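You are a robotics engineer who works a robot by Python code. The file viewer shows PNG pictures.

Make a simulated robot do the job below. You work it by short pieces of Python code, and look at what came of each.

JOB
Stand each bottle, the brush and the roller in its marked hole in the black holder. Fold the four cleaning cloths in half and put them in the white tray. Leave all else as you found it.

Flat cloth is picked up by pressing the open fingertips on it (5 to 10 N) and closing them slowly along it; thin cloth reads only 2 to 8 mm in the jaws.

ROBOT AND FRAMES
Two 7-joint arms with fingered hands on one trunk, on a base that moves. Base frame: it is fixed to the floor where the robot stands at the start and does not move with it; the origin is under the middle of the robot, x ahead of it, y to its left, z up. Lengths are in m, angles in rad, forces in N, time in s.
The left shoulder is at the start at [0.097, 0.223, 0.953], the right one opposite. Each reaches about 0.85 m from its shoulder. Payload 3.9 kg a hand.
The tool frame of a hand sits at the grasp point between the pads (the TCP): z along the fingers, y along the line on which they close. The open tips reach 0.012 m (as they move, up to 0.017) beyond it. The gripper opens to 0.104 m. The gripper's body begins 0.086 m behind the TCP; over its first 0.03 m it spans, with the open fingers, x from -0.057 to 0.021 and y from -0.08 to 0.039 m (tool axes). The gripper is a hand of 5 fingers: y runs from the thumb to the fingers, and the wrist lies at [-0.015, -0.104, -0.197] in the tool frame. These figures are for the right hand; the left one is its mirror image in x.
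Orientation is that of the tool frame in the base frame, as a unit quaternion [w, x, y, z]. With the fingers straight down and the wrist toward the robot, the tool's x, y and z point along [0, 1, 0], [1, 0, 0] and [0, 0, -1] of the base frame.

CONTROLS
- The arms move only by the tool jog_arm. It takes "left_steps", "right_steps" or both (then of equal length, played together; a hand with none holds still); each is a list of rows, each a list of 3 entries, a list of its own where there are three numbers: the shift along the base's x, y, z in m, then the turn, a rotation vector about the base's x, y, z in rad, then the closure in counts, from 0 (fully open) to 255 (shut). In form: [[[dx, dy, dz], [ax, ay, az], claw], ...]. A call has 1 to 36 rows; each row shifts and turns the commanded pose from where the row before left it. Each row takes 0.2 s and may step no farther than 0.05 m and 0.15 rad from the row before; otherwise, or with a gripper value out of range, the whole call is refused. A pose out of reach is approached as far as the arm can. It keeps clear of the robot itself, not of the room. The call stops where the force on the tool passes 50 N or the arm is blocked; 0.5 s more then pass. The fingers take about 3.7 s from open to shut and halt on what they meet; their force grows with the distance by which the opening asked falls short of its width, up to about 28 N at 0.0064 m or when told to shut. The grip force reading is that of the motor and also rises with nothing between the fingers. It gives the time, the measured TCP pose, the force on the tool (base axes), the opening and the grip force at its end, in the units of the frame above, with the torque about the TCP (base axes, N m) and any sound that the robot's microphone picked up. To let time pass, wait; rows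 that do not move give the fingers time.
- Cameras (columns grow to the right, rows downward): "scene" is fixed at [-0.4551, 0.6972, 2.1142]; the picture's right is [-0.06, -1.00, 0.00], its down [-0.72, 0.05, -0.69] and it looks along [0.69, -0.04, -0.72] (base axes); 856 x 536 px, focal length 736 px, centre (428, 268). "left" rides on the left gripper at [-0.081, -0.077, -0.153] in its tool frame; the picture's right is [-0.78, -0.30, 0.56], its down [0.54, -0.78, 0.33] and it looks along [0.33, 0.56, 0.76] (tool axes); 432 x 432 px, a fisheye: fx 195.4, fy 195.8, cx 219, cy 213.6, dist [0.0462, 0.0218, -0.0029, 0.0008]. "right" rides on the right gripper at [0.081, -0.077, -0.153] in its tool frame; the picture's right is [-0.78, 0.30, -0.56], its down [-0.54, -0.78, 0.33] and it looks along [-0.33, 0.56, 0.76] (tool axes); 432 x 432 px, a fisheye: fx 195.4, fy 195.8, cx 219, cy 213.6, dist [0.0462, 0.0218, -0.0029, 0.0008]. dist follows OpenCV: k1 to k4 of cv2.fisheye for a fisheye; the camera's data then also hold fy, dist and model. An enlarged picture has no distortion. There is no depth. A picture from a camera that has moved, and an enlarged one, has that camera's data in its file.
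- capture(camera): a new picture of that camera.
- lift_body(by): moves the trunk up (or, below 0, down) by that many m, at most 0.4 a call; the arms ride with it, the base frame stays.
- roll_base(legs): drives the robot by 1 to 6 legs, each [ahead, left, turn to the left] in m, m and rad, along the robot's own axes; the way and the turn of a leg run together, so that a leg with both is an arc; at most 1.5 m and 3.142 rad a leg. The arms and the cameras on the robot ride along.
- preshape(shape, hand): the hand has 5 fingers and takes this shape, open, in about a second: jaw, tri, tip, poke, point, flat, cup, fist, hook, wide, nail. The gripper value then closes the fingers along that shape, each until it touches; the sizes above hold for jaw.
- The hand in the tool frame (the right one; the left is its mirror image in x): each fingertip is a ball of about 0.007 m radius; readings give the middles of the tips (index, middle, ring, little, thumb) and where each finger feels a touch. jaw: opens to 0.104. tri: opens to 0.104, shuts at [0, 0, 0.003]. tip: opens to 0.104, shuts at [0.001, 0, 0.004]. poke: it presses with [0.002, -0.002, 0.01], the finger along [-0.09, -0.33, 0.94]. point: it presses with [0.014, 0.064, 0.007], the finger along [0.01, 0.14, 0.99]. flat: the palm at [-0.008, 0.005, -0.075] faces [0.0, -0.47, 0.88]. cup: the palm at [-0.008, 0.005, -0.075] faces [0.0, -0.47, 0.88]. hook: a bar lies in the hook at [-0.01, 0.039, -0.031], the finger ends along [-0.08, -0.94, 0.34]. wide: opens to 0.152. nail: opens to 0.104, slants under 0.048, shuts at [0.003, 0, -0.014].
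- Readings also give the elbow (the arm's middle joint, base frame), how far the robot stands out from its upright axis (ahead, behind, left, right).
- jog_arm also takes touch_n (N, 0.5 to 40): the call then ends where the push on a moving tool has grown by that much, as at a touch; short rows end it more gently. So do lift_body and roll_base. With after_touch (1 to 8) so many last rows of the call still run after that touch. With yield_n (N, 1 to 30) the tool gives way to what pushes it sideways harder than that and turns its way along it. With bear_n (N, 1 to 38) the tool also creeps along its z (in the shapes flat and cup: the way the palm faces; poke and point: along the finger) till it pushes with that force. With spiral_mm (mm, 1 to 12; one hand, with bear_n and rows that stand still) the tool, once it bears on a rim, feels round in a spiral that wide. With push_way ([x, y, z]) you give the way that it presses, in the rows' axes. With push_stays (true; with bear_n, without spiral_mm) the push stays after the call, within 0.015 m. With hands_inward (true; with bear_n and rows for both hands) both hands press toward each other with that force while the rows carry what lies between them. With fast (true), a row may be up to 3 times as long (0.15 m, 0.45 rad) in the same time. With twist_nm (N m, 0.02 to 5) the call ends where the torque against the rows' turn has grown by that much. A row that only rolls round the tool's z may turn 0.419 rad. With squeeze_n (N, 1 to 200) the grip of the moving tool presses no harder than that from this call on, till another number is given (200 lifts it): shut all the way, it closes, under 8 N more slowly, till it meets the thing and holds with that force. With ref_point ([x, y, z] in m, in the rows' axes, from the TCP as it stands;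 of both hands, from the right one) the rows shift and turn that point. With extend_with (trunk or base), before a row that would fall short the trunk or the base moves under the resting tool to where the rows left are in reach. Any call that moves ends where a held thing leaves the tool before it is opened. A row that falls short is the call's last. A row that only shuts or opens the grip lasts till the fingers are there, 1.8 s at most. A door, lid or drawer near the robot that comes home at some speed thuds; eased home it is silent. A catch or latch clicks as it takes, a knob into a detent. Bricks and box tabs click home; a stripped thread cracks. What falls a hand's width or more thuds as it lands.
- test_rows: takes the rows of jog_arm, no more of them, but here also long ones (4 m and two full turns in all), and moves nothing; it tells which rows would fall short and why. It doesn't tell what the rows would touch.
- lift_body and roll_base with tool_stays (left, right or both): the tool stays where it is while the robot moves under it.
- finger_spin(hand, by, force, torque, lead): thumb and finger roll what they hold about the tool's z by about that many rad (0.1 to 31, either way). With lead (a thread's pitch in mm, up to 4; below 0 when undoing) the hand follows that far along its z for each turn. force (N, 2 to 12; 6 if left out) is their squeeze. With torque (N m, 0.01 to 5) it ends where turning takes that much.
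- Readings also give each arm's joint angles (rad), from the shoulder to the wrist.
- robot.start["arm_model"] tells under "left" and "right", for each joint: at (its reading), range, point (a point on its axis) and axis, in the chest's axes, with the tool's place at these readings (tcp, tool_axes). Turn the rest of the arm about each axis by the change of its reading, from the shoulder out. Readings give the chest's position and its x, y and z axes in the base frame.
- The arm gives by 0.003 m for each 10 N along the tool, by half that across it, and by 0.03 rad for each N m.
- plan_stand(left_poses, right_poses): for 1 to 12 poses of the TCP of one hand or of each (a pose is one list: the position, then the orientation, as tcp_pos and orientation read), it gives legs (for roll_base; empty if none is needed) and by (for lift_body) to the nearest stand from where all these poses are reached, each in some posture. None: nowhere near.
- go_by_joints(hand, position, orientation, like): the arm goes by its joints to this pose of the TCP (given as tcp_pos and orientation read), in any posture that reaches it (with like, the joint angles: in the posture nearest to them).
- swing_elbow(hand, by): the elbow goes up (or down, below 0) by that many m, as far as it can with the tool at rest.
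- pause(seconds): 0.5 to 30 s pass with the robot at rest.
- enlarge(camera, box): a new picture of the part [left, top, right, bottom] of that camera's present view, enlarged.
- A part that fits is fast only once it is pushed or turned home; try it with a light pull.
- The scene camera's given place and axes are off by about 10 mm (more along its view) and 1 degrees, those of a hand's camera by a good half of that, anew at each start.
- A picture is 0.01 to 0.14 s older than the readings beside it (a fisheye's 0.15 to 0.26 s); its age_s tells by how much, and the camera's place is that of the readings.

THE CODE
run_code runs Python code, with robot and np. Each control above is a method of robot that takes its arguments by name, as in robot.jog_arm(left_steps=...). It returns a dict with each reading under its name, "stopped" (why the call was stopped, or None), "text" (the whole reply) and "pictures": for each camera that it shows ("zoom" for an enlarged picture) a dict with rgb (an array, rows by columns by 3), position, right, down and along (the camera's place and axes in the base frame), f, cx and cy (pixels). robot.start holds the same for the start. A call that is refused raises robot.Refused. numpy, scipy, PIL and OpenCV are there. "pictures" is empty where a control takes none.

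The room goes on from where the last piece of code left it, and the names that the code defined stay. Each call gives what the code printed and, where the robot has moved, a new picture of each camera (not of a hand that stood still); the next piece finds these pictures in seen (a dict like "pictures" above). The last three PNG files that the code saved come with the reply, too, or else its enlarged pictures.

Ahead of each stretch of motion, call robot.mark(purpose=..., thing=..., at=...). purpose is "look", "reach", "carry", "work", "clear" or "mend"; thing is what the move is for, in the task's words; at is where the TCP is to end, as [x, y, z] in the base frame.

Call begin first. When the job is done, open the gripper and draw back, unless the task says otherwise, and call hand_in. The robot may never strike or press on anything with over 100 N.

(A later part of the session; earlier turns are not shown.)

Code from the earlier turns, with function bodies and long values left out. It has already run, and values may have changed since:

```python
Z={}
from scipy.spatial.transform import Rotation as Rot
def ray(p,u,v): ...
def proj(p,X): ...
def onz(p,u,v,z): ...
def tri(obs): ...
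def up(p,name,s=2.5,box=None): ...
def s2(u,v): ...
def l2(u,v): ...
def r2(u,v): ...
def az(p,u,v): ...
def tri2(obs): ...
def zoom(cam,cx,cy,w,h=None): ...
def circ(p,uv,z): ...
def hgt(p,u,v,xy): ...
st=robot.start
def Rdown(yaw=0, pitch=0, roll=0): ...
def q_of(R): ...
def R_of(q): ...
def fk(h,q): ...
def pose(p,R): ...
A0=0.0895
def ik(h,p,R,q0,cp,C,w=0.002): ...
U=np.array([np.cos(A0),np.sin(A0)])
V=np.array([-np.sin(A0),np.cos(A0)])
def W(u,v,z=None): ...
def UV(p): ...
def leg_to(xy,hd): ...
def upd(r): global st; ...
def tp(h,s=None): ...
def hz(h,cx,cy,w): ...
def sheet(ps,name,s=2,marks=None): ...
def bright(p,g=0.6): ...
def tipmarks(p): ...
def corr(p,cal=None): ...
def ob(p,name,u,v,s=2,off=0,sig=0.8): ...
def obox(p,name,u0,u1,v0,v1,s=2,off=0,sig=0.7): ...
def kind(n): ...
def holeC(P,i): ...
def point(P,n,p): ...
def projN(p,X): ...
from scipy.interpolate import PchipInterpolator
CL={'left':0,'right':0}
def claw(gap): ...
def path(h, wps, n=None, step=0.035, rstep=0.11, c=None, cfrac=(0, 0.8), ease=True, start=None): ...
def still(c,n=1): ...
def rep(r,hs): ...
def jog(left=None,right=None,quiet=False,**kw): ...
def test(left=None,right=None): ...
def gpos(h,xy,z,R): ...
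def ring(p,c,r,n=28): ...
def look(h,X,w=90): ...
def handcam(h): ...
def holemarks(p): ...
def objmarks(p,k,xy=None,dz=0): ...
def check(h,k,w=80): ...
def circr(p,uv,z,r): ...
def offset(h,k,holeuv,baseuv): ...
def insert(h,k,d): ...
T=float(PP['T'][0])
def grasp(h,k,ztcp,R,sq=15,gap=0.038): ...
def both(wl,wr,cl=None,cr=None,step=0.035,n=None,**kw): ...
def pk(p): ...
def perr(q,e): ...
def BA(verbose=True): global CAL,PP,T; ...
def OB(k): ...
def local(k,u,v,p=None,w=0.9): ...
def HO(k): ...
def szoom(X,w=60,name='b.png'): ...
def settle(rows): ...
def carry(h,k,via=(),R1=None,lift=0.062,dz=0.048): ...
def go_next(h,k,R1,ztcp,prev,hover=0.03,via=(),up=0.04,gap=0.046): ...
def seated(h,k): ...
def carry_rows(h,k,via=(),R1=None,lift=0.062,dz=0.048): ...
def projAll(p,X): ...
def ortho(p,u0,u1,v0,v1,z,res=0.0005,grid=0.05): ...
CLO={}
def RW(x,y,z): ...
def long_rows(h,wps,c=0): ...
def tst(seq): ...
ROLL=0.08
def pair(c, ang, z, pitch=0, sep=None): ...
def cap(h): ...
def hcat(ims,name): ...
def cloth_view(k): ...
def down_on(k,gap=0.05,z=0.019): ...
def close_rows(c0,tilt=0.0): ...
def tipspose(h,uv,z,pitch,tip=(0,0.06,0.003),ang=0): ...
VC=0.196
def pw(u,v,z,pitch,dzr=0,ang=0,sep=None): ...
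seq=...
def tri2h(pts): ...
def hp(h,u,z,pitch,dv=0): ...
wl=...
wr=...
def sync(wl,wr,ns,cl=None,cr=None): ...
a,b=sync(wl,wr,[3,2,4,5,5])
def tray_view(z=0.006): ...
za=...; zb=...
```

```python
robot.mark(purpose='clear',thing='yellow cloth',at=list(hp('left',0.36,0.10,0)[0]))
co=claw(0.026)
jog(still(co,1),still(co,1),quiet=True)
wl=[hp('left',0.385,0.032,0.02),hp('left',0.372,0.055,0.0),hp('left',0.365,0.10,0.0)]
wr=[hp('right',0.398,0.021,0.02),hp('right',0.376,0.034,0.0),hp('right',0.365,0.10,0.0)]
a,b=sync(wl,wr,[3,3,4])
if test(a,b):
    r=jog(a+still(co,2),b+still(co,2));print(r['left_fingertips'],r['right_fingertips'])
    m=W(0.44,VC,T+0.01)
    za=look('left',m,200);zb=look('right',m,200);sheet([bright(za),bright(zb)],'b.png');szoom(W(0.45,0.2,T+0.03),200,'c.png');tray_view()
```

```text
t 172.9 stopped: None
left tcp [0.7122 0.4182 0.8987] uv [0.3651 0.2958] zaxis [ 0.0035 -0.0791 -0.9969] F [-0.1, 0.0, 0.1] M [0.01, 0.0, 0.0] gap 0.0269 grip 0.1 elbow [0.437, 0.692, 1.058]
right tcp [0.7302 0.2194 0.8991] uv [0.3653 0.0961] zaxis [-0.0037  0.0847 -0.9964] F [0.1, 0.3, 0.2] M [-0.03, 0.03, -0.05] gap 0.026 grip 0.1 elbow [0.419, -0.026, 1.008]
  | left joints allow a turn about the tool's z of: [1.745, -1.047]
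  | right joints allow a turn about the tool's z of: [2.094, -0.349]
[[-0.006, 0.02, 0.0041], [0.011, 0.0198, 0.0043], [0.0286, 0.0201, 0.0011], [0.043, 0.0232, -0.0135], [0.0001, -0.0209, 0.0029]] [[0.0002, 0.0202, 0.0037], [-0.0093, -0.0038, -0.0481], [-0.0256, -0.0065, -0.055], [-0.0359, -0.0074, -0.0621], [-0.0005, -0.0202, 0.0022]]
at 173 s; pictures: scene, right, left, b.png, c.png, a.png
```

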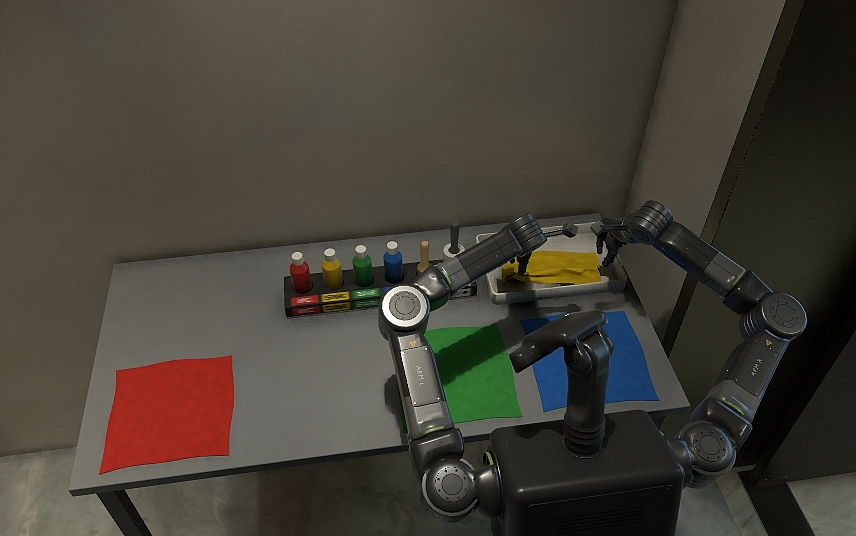

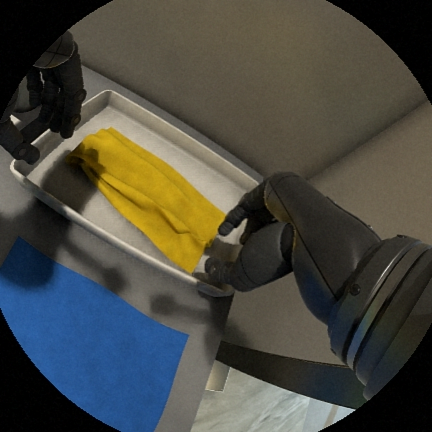

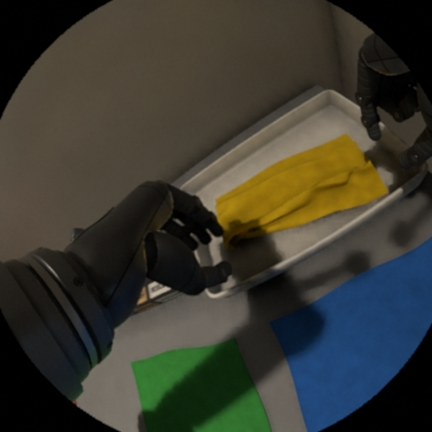

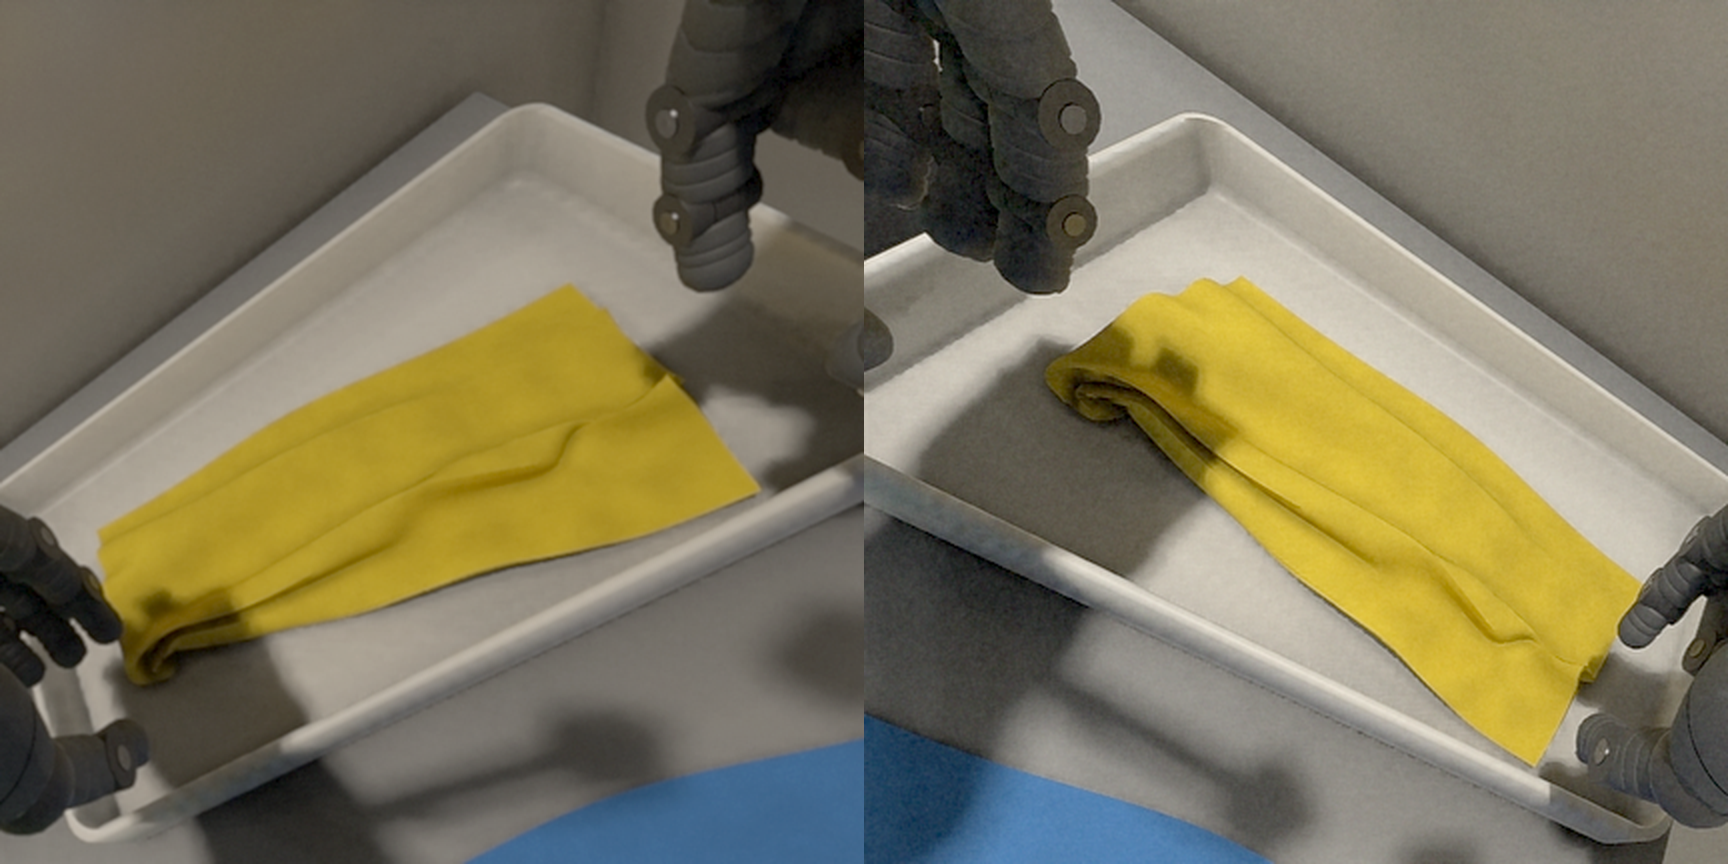

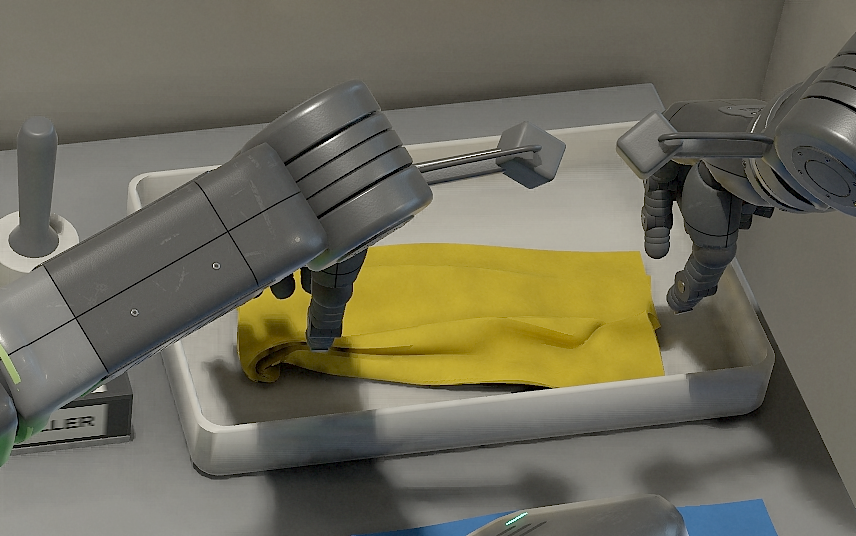

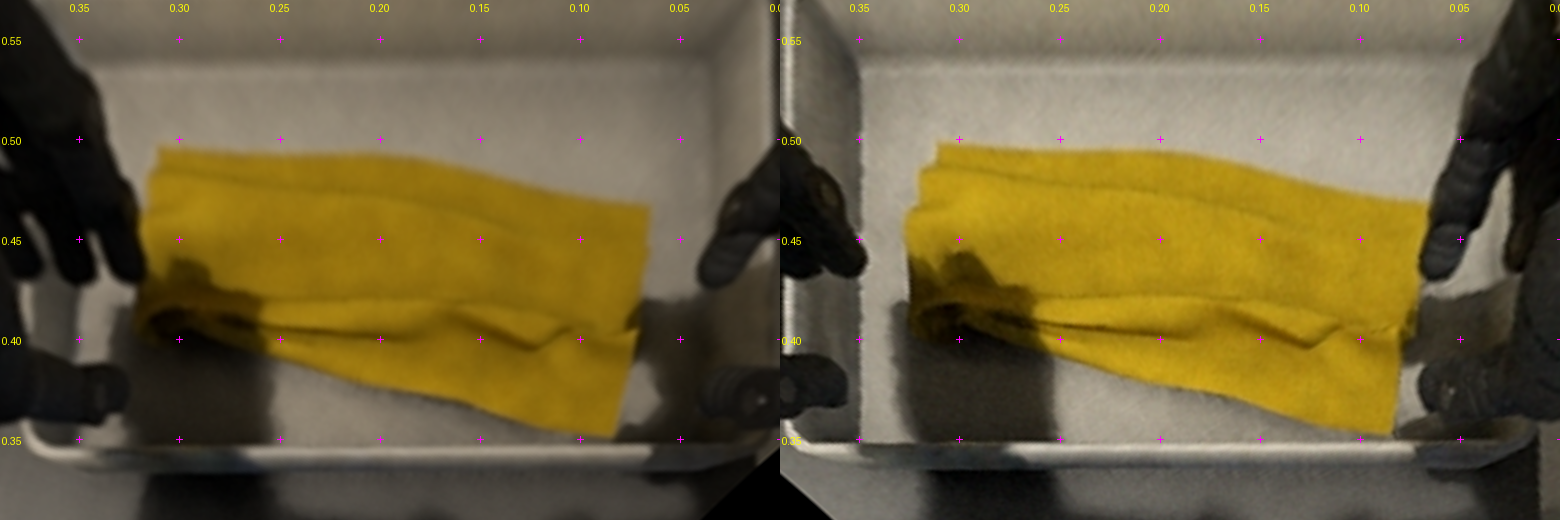

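```python
m=W(0.42,0.295,T+0.012)
za=look('left',m,72);zb=look('right',m,72);sheet([bright(za),bright(zb)],'b.png');z=szoom(m,70,'c.png')
```

```text
at 173 s; pictures: b.png, c.png
```

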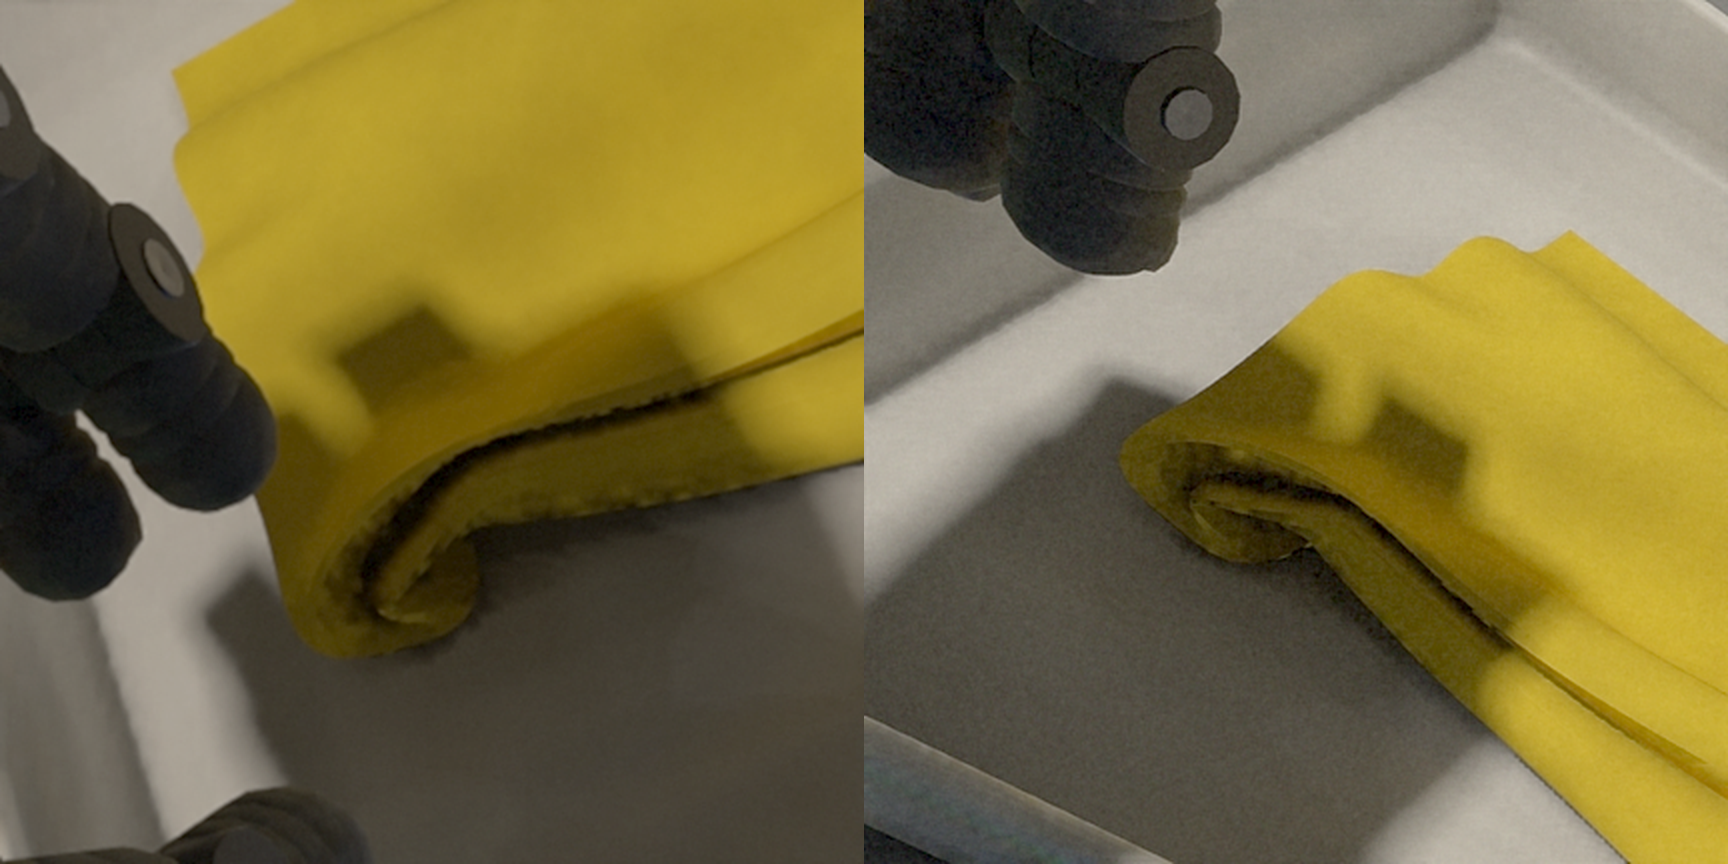

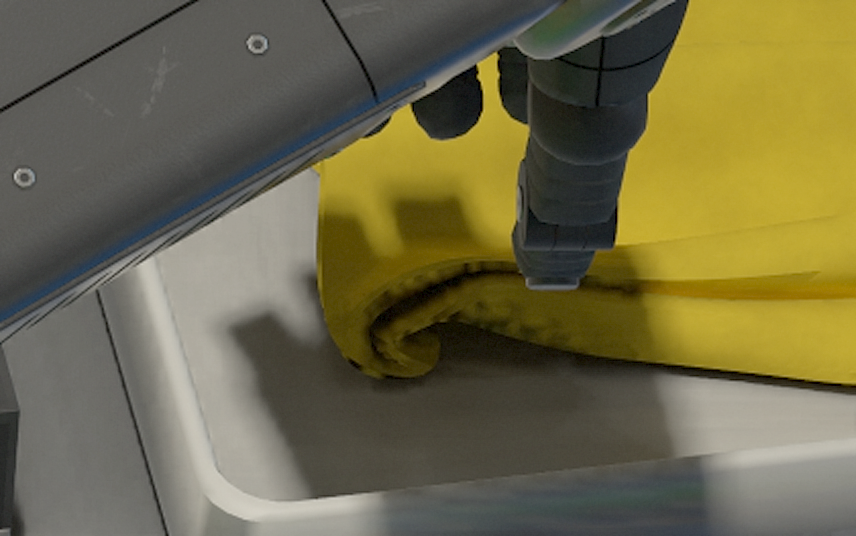

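```python
PITCH=0.012;GAP=0.078
def reach_cloth(k,via=(),n=None):
    ce,an=CLO[k];l,r_=pair(ce,an,T+0.0175,PITCH);cc=claw(GAP)
    robot.mark(purpose='reach',thing=k+' cloth',at=list(l[0]-[0,0,0.004]))
    lv=[v[0] for v in via]+[(l[0]+[0,0,0.03],l[1]),l];rv=[v[1] for v in via]+[(r_[0]+[0,0,0.03],r_[1]),r_]
    a,b=both(lv,rv,cl=cc,cr=cc,step=0.03,n=n,cfrac=(0,0.55))
    if test(a,b):
        jog(a+still(cc,1),b+still(cc,1),squeeze_n=12);return True
CLO['blue']=(np.array([0.1545,0.183]),-0.03)
robot.mark(purpose='reach',thing='blue cloth',at=list(W(0.157,0.283,T+0.013)))
upd(robot.preshape(shape='tip',hand='left'));CL['left']=0
if reach_cloth('blue',via=[pw(0.24,0.187,0.085,0.005)]):
    print(st['left_fingertips'],st['right_fingertips']);cloth_view('blue')
```

```text
t 176.9 stopped: None
left tcp [0.5069 0.3873 0.8165] uv [0.1579 0.2833] zaxis [ 0.015  -0.0773 -0.9969] F [-0.1, -0.1, 0.0] M [0.01, 0.0, 0.01] gap 0.0761 grip 0.1 elbow [0.432, 0.71, 1.059]
right tcp [0.5182 0.1877 0.8169] uv [0.1513 0.0835] zaxis [-0.0011  0.0777 -0.997 ] F [-0.3, 0.8, 0.6] M [-0.11, 0.0, -0.09] gap 0.0796 grip 0.0 elbow [0.291, -0.122, 0.969]
  | left joints allow a turn about the tool's z of: [4.363, -1.745]
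  | right joints allow a turn about the tool's z of: [5.411, -0.698]
[[-0.0001, 0.0459, 0.0034], [0.0089, -0.0042, -0.0468], [0.0247, -0.006, -0.0557], [0.0369, -0.0083, -0.0621], [0.0003, -0.0467, 0.0031]] [[0.0001, 0.0456, 0.0045], [-0.0093, -0.0038, -0.0481], [-0.0256, -0.0065, -0.055], [-0.0359, -0.0074, -0.0621], [-0.0002, -0.0467, 0.0029]]
at 177 s; pictures: scene, right, left, a.png
```

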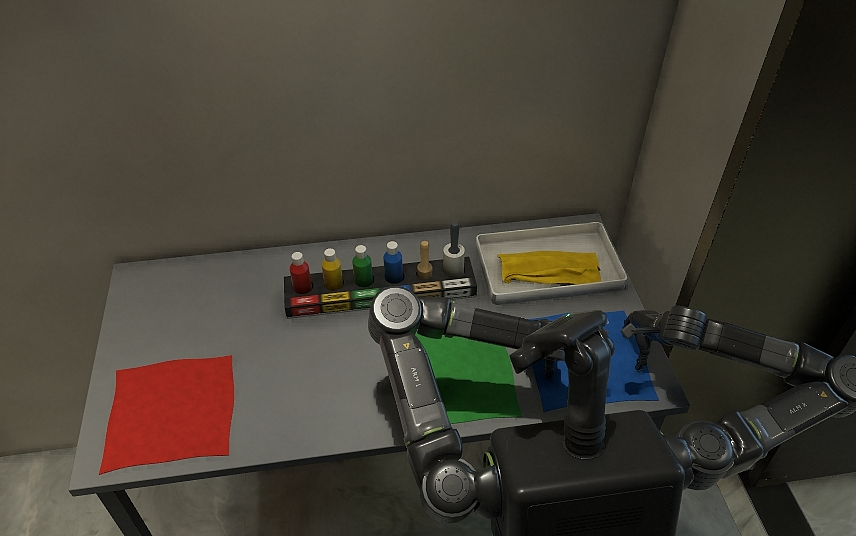

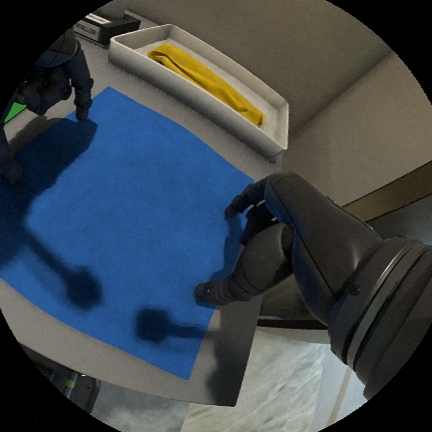

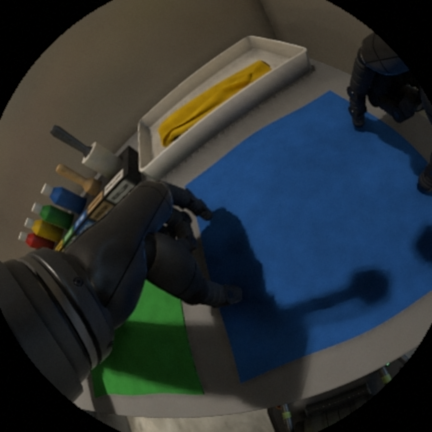

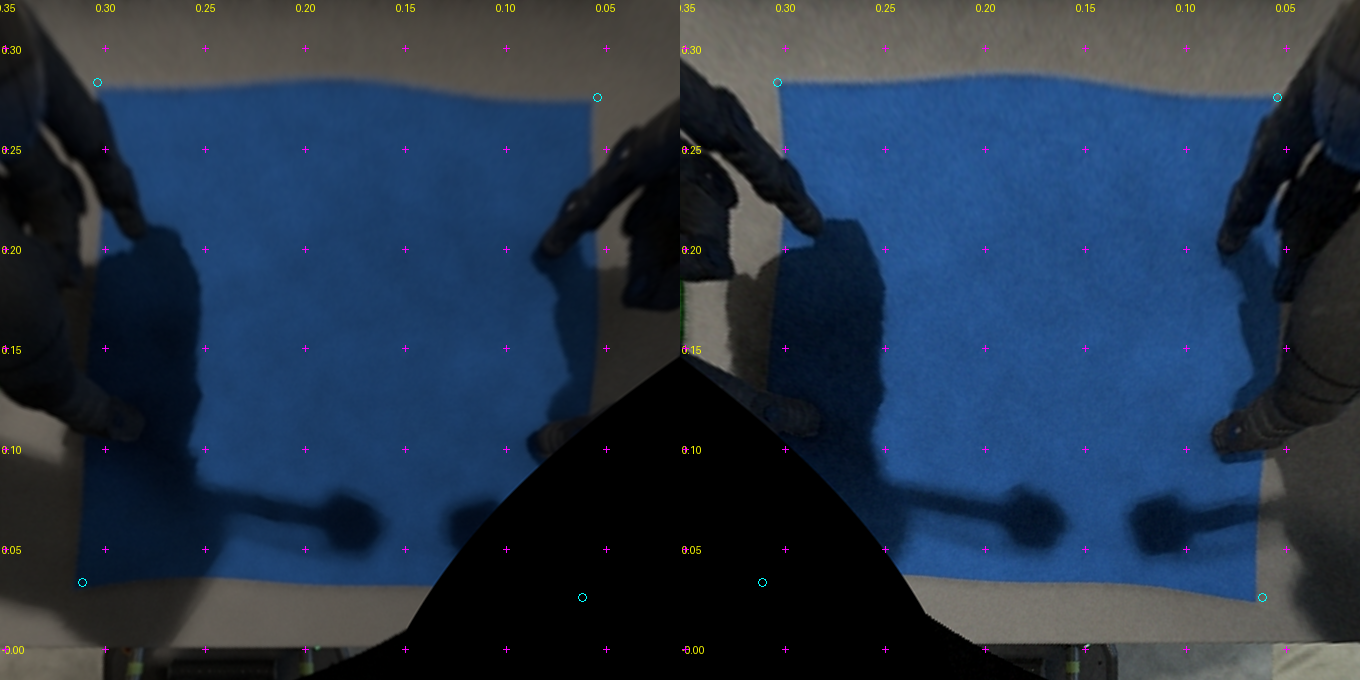

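```python
def pitch_of(h): return float(np.arcsin(tp(h)[1][:2,2]@U))
def press(k,F=6):
    global M0
    robot.mark(purpose='work',thing=k+' cloth',at=list(tp('left')[0]-[0,0,0.004]))
    M0={h:(np.array(st[h+'_contact_force']),np.array(st[h+'_moment'])) for h in CL};rows={}
    for h in CL:
        rows[h]=[[[0,0,-0.0015],[float(x) for x in -(0.013-pitch_of(h))*np.r_[V,0]],CL[h]]]+still(CL[h],5)
    r=jog(rows['left'],rows['right'],bear_n=F);return cop()
def cop():
    out={}
    for h in CL:
        F=np.array(st[h+'_contact_force'])-M0[h][0];M=np.array(st[h+'_moment'])-M0[h][1]
        out[h]=float(-(M[:2]@V+0.011*(F[:2]@U))/max(F[2],0.5));print(h,'Fz',F[2],'Fu',F[:2]@U,'cop',out[h],'pitch',pitch_of(h))
    return out
cp_=press('blue')
```

```text
t 178.7 stopped: None
left tcp [0.5071 0.3865 0.8121] uv [0.158  0.2825] zaxis [ 0.0152 -0.0801 -0.9967] F [1.0, -0.7, 7.6] M [0.0, 0.37, 0.05] gap 0.0799 grip 3.9 elbow [0.434, 0.709, 1.055]
right tcp [0.5188 0.1879 0.8124] uv [0.1519 0.0837] zaxis [ 0.0032  0.0792 -0.9969] F [0.3, 0.1, 8.2] M [-0.12, 0.42, -0.04] gap 0.0772 grip 0.2 elbow [0.291, -0.122, 0.968]
  | left joints allow a turn about the tool's z of: [4.363, -1.745]
  | right joints allow a turn about the tool's z of: [5.411, -0.698]
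left Fz 7.6 Fu 1.0419689655992337 cop -0.0501150732789868 pitch 0.007936228386809416
right Fz 7.6 Fu 0.5350321355421741 cop -0.05593396436568469 pitch 0.010310983306248663
at 179 s; pictures: scene, right, left
```

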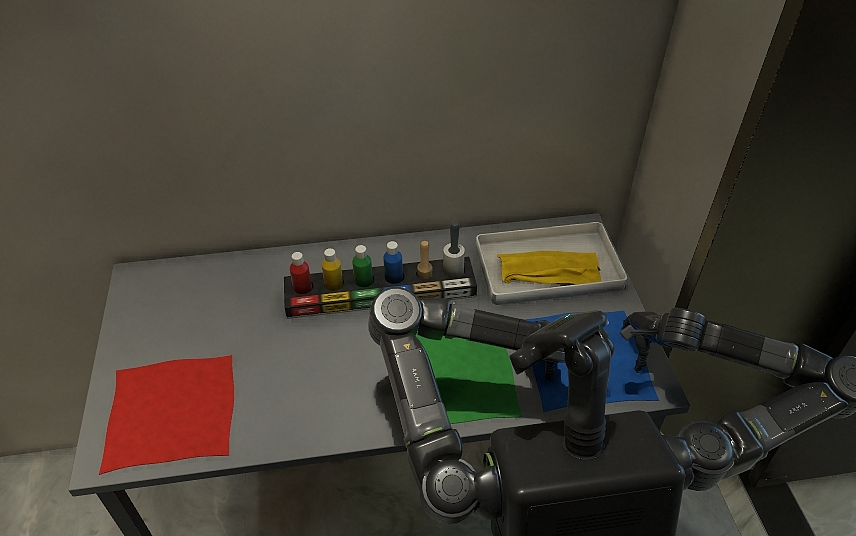

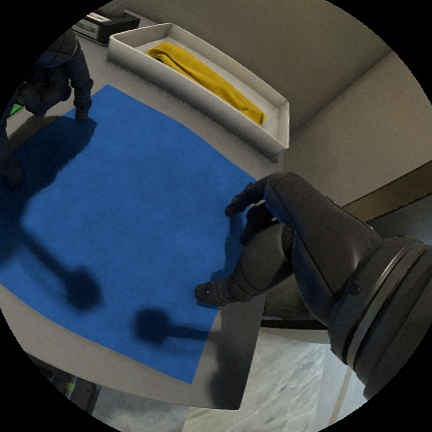

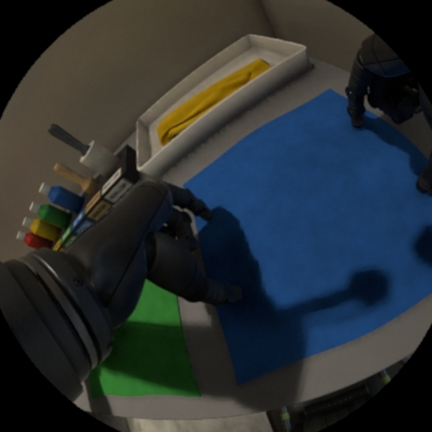

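```python
def lean(dl,dr,F=6):
    rows={h:[[[0,0,0],[float(x) for x in -d*np.r_[V,0]],CL[h]]]+still(CL[h],3) for h,d in (('left',dl),('right',dr))}
    jog(rows['left'],rows['right'],bear_n=F);return cop()
cp_=lean(-0.022,-0.024)
```

```text
t 180.0 stopped: None
left tcp [0.5068 0.3866 0.812 ] uv [0.1577 0.2826] zaxis [ 0.0038 -0.0805 -0.9967] F [0.1, -0.4, 4.9] M [-0.01, -0.04, 0.0] gap 0.0637 grip 0.9 elbow [0.434, 0.71, 1.054]
right tcp [0.5184 0.1883 0.8118] uv [0.1515 0.0841] zaxis [-0.0122  0.0745 -0.9971] F [0.0, 1.0, 4.8] M [-0.02, -0.02, -0.02] gap 0.0758 grip 0.1 elbow [0.294, -0.121, 0.968]
  | left joints allow a turn about the tool's z of: [4.363, -1.745]
  | right joints allow a turn about the tool's z of: [5.411, -0.698]
left Fz 4.9 Fu 0.1723853410728957 cop 0.007378786107647899 pitch -0.0034013032341728517
right Fz 4.2 Fu 0.31667537666067663 cop 0.0058287553233605715 pitch -0.005451122024460418
at 180 s; pictures: scene, left
```

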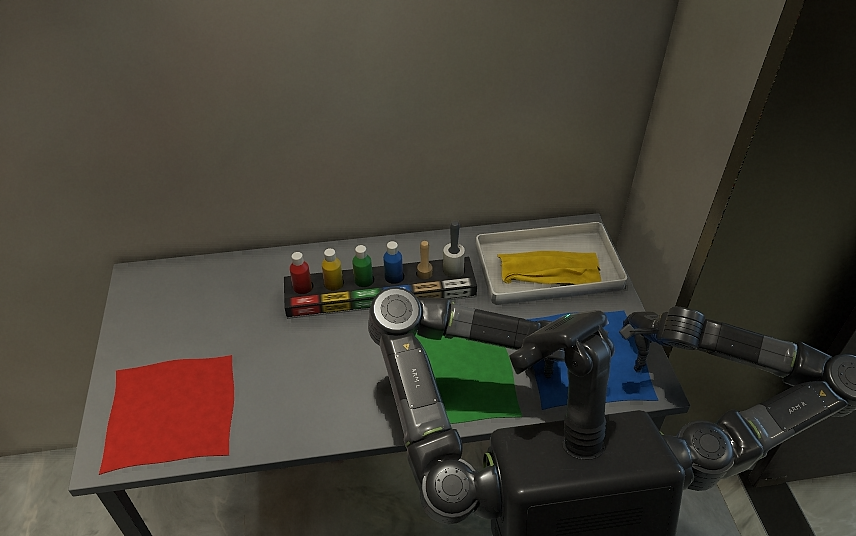

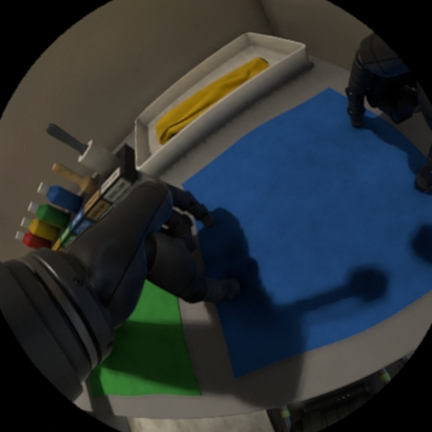

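```python
print(st['left_fingertips'],st['right_fingertips']);cloth_view('blue')
import shutil;shutil.copy('a.png','c.png')
r=jog(still(255,3),still(255,3),bear_n=6,squeeze_n=12);print(r['left_fingertips'],r['right_fingertips'])
za=look('left',tp('left')[0],150);zb=look('right',tp('right')[0],150);sheet([bright(za,0.5),bright(zb,0.5)],'b.png');cloth_view('blue')
```

```text
[[0.0007, 0.0363, 0.004], [0.0095, -0.004, -0.0512], [0.0241, -0.0061, -0.0587], [0.0372, -0.0077, -0.0646], [0.0001, -0.0414, 0.0025]] [[0.0008, 0.0459, 0.0043], [-0.0093, -0.0038, -0.0481], [-0.0256, -0.0065, -0.055], [-0.0359, -0.0074, -0.0621], [-0.0003, -0.0461, 0.0036]]
t 183.4 stopped: None
left tcp [0.5063 0.3862 0.8114] uv [0.1572 0.2823] zaxis [ 0.0039 -0.0804 -0.9968] F [-0.5, -0.7, 4.4] M [-0.01, 0.04, 0.01] gap 0.0092 grip 11.8 elbow [0.434, 0.71, 1.054]
right tcp [0.5179 0.1879 0.81  ] uv [0.151  0.0837] zaxis [-0.0136  0.0759 -0.997 ] F [-0.7, 0.9, 3.7] M [-0.13, 0.03, -0.09] gap 0.0219 grip 11.9 elbow [0.293, -0.121, 0.968]
  | left joints allow a turn about the tool's z of: [4.363, -1.745]
  | right joints allow a turn about the tool's z of: [5.411, -0.698]
[[-0.002, 0.0058, 0.0021], [0.009, -0.0016, -0.0592], [0.0254, -0.005, -0.0662], [0.0374, -0.0044, -0.0711], [-0.0012, -0.0111, 0.0029]] [[0.0025, 0.0096, 0.0013], [-0.0086, -0.0044, -0.0572], [-0.0257, -0.006, -0.0633], [-0.0371, -0.0069, -0.0688], [0.0006, -0.0075, -0.0006]]
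at 183 s; pictures: scene, right, left, c.png, b.png, a.png
```

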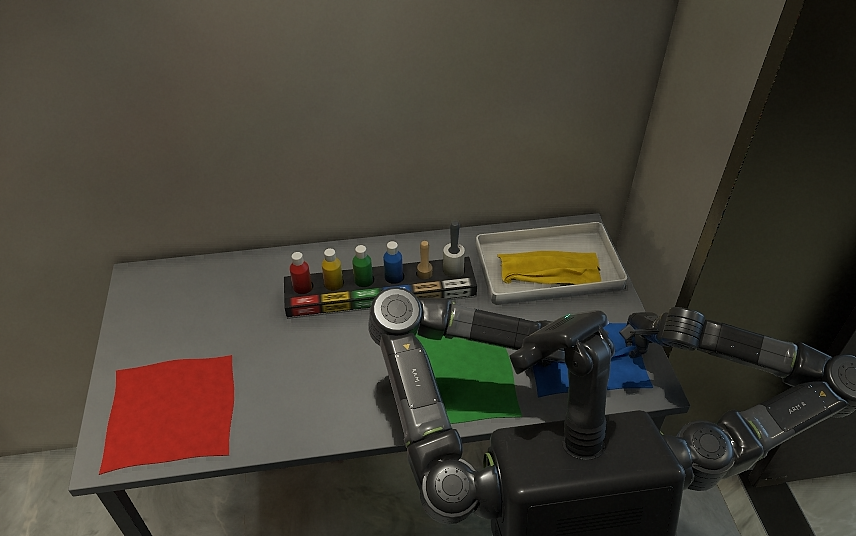

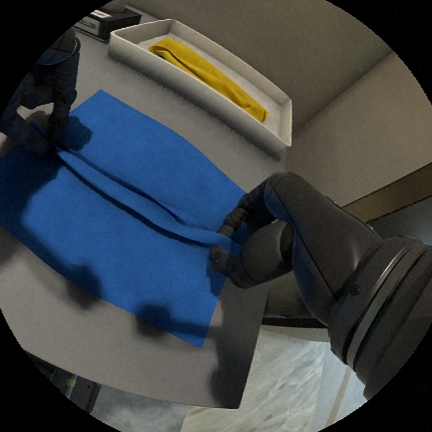

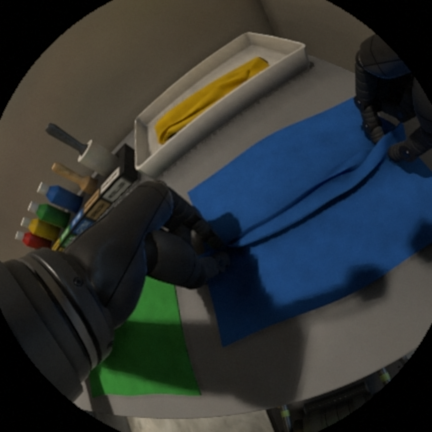

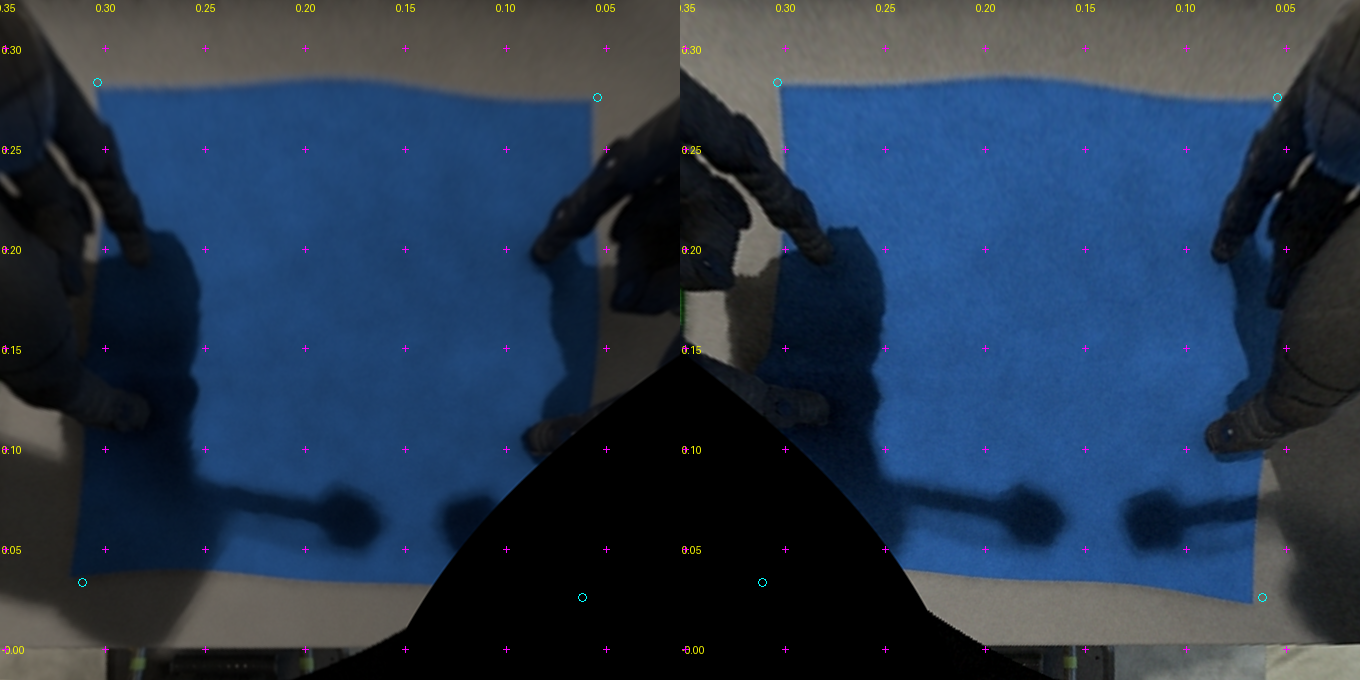

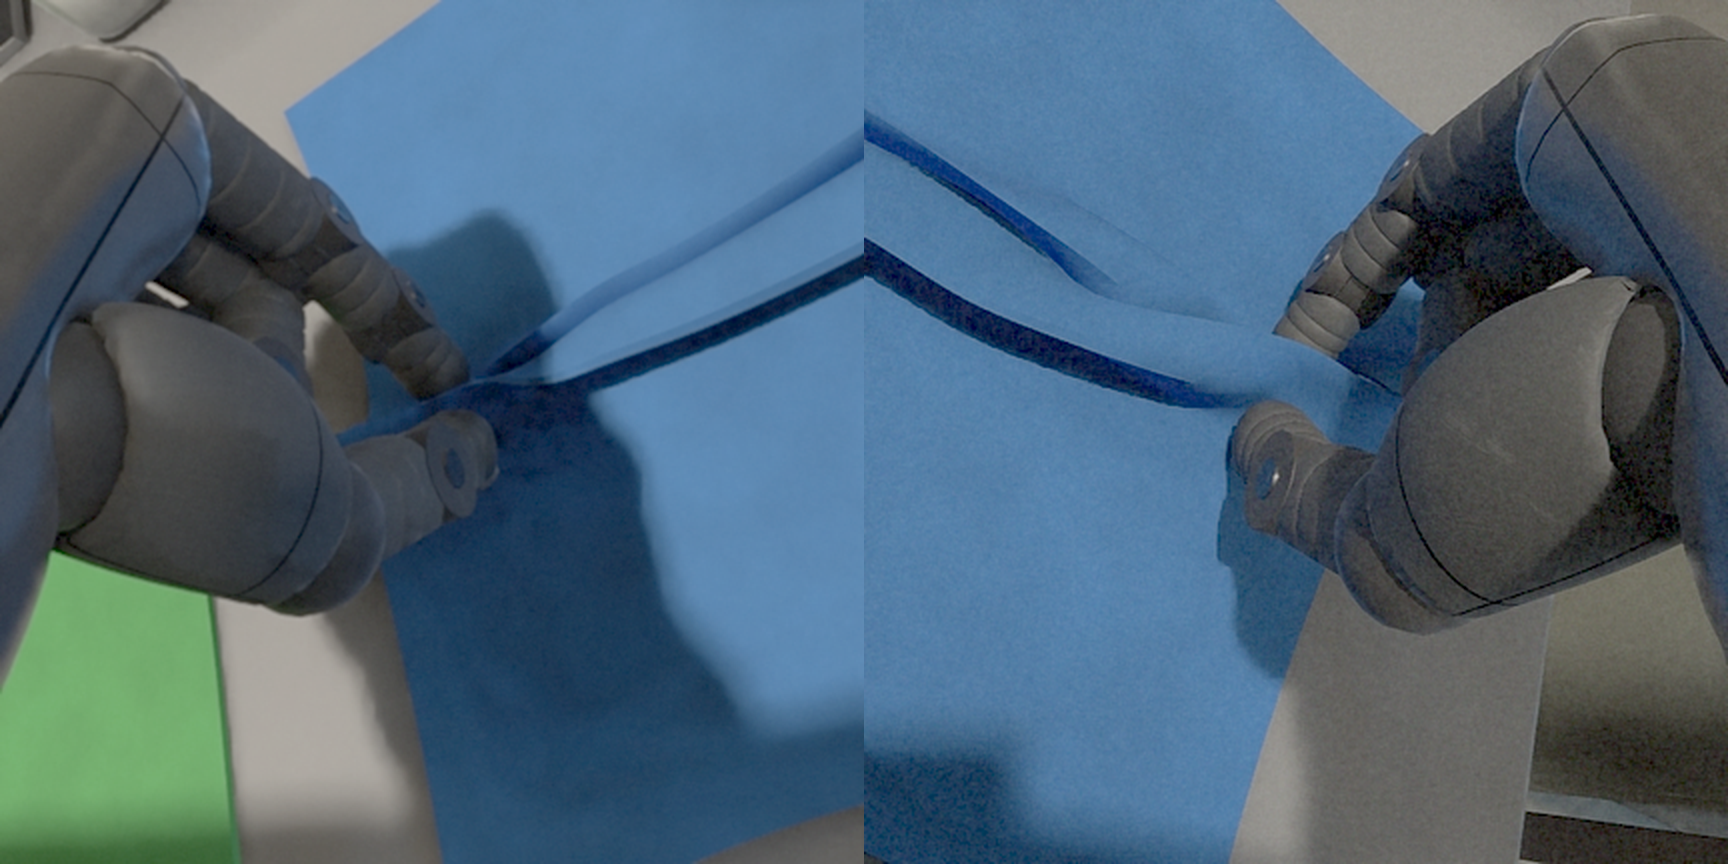

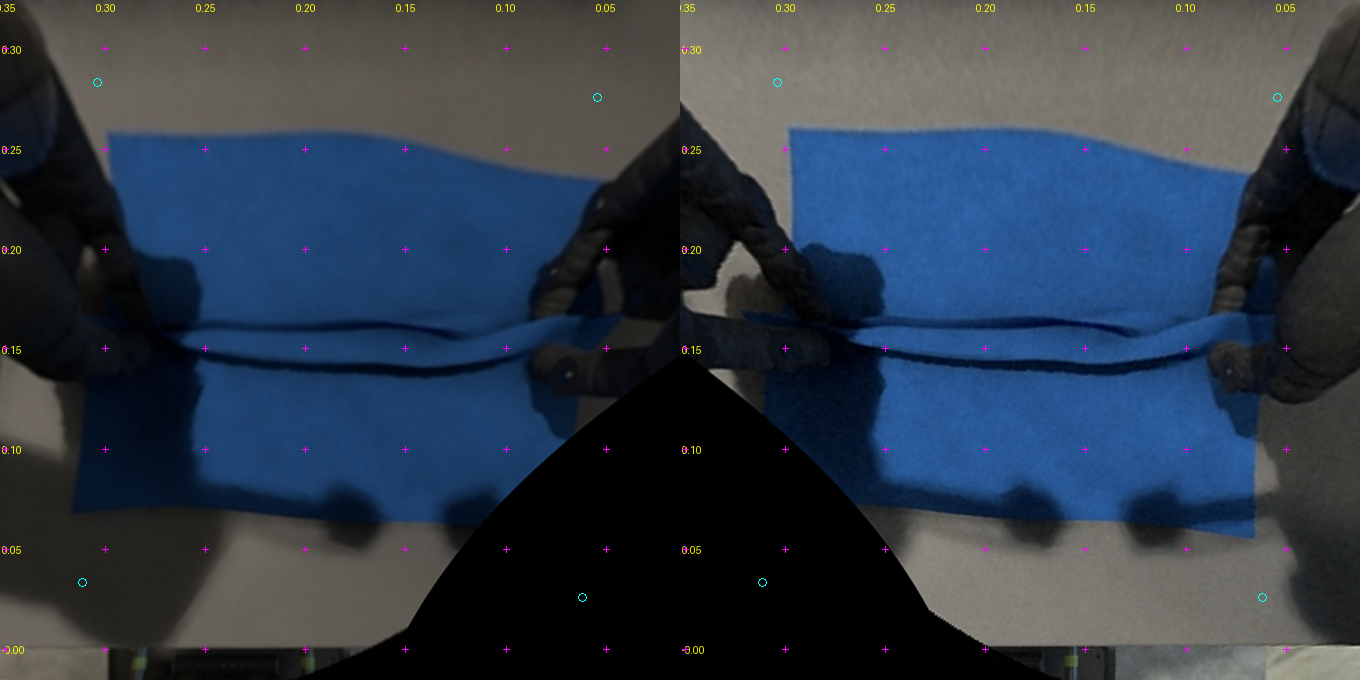

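```python
def lift_rows(k,top=0.15):
    wl=[];wr=[]
    for h,w in (('left',wl),('right',wr)):
        p,R=tp(h);w+=[(p+[0,0,0.012],R),(p+[0,0,0.06],R),(p+np.r_[0.012*U,0.11],R)]
    return wl,wr
wl,wr=lift_rows('blue')
for u,z,pi in [(0.24,0.158,0.08),(0.36,0.166,0.2),(0.47,0.152,0.33),(0.512,0.112,0.38)]:
    wl.append(hp('left',u,z,pi));wr.append(hp('right',u,z,pi))
a,b=sync(wl,wr,[3,4,3,4,5,5,5])
robot.mark(purpose='work',thing='blue cloth',at=list(wl[2][0]))
def views(m,w=220):
    global za,zb
    za=look('left',m,w);zb=look('right',m,w);sheet([bright(za,0.5),bright(zb,0.5)],'b.png');szoom(W(0.45,0.2,T+0.04),200,'c.png')
if test(a,b):
    r=jog(a+still(255,2),b+still(255,2));print(r['left_fingertips'],r['right_fingertips'])
    views((tp('left')[0]+tp('right')[0])/2-[0,0,0.06])
```

```text
t 189.8 stopped: None
left tcp [0.8587 0.4315 0.9082] uv [0.5122 0.2959] zaxis [ 0.3751 -0.0431 -0.926 ] F [0.3, 0.1, -0.3] M [-0.02, 0.0, -0.01] gap 0.0042 grip 11.7 elbow [0.452, 0.643, 1.026]
right tcp [0.8766 0.233  0.9103] uv [0.5123 0.0966] zaxis [ 0.3613  0.11   -0.9259] F [-0.3, 0.8, 0.2] M [-0.08, 0.0, -0.1] gap 0.0107 grip 12.4 elbow [0.46, 0.027, 0.983]
  | left joints allow a turn about the tool's z of: [0.873, -0.524]
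  | right joints allow a turn about the tool's z of: [1.396, -0.175]
[[-0.0021, 0.0062, 0.0035], [0.009, -0.0016, -0.0592], [0.0254, -0.005, -0.0662], [0.0374, -0.0044, -0.0711], [0.0009, -0.0098, 0.0022]] [[0.0011, 0.0105, 0.0027], [-0.0096, -0.003, -0.0587], [-0.0261, -0.0036, -0.0661], [-0.0373, -0.0066, -0.0697], [0.001, -0.0071, 0.0008]]
at 191 s; pictures: scene, right, left, b.png, c.png
```

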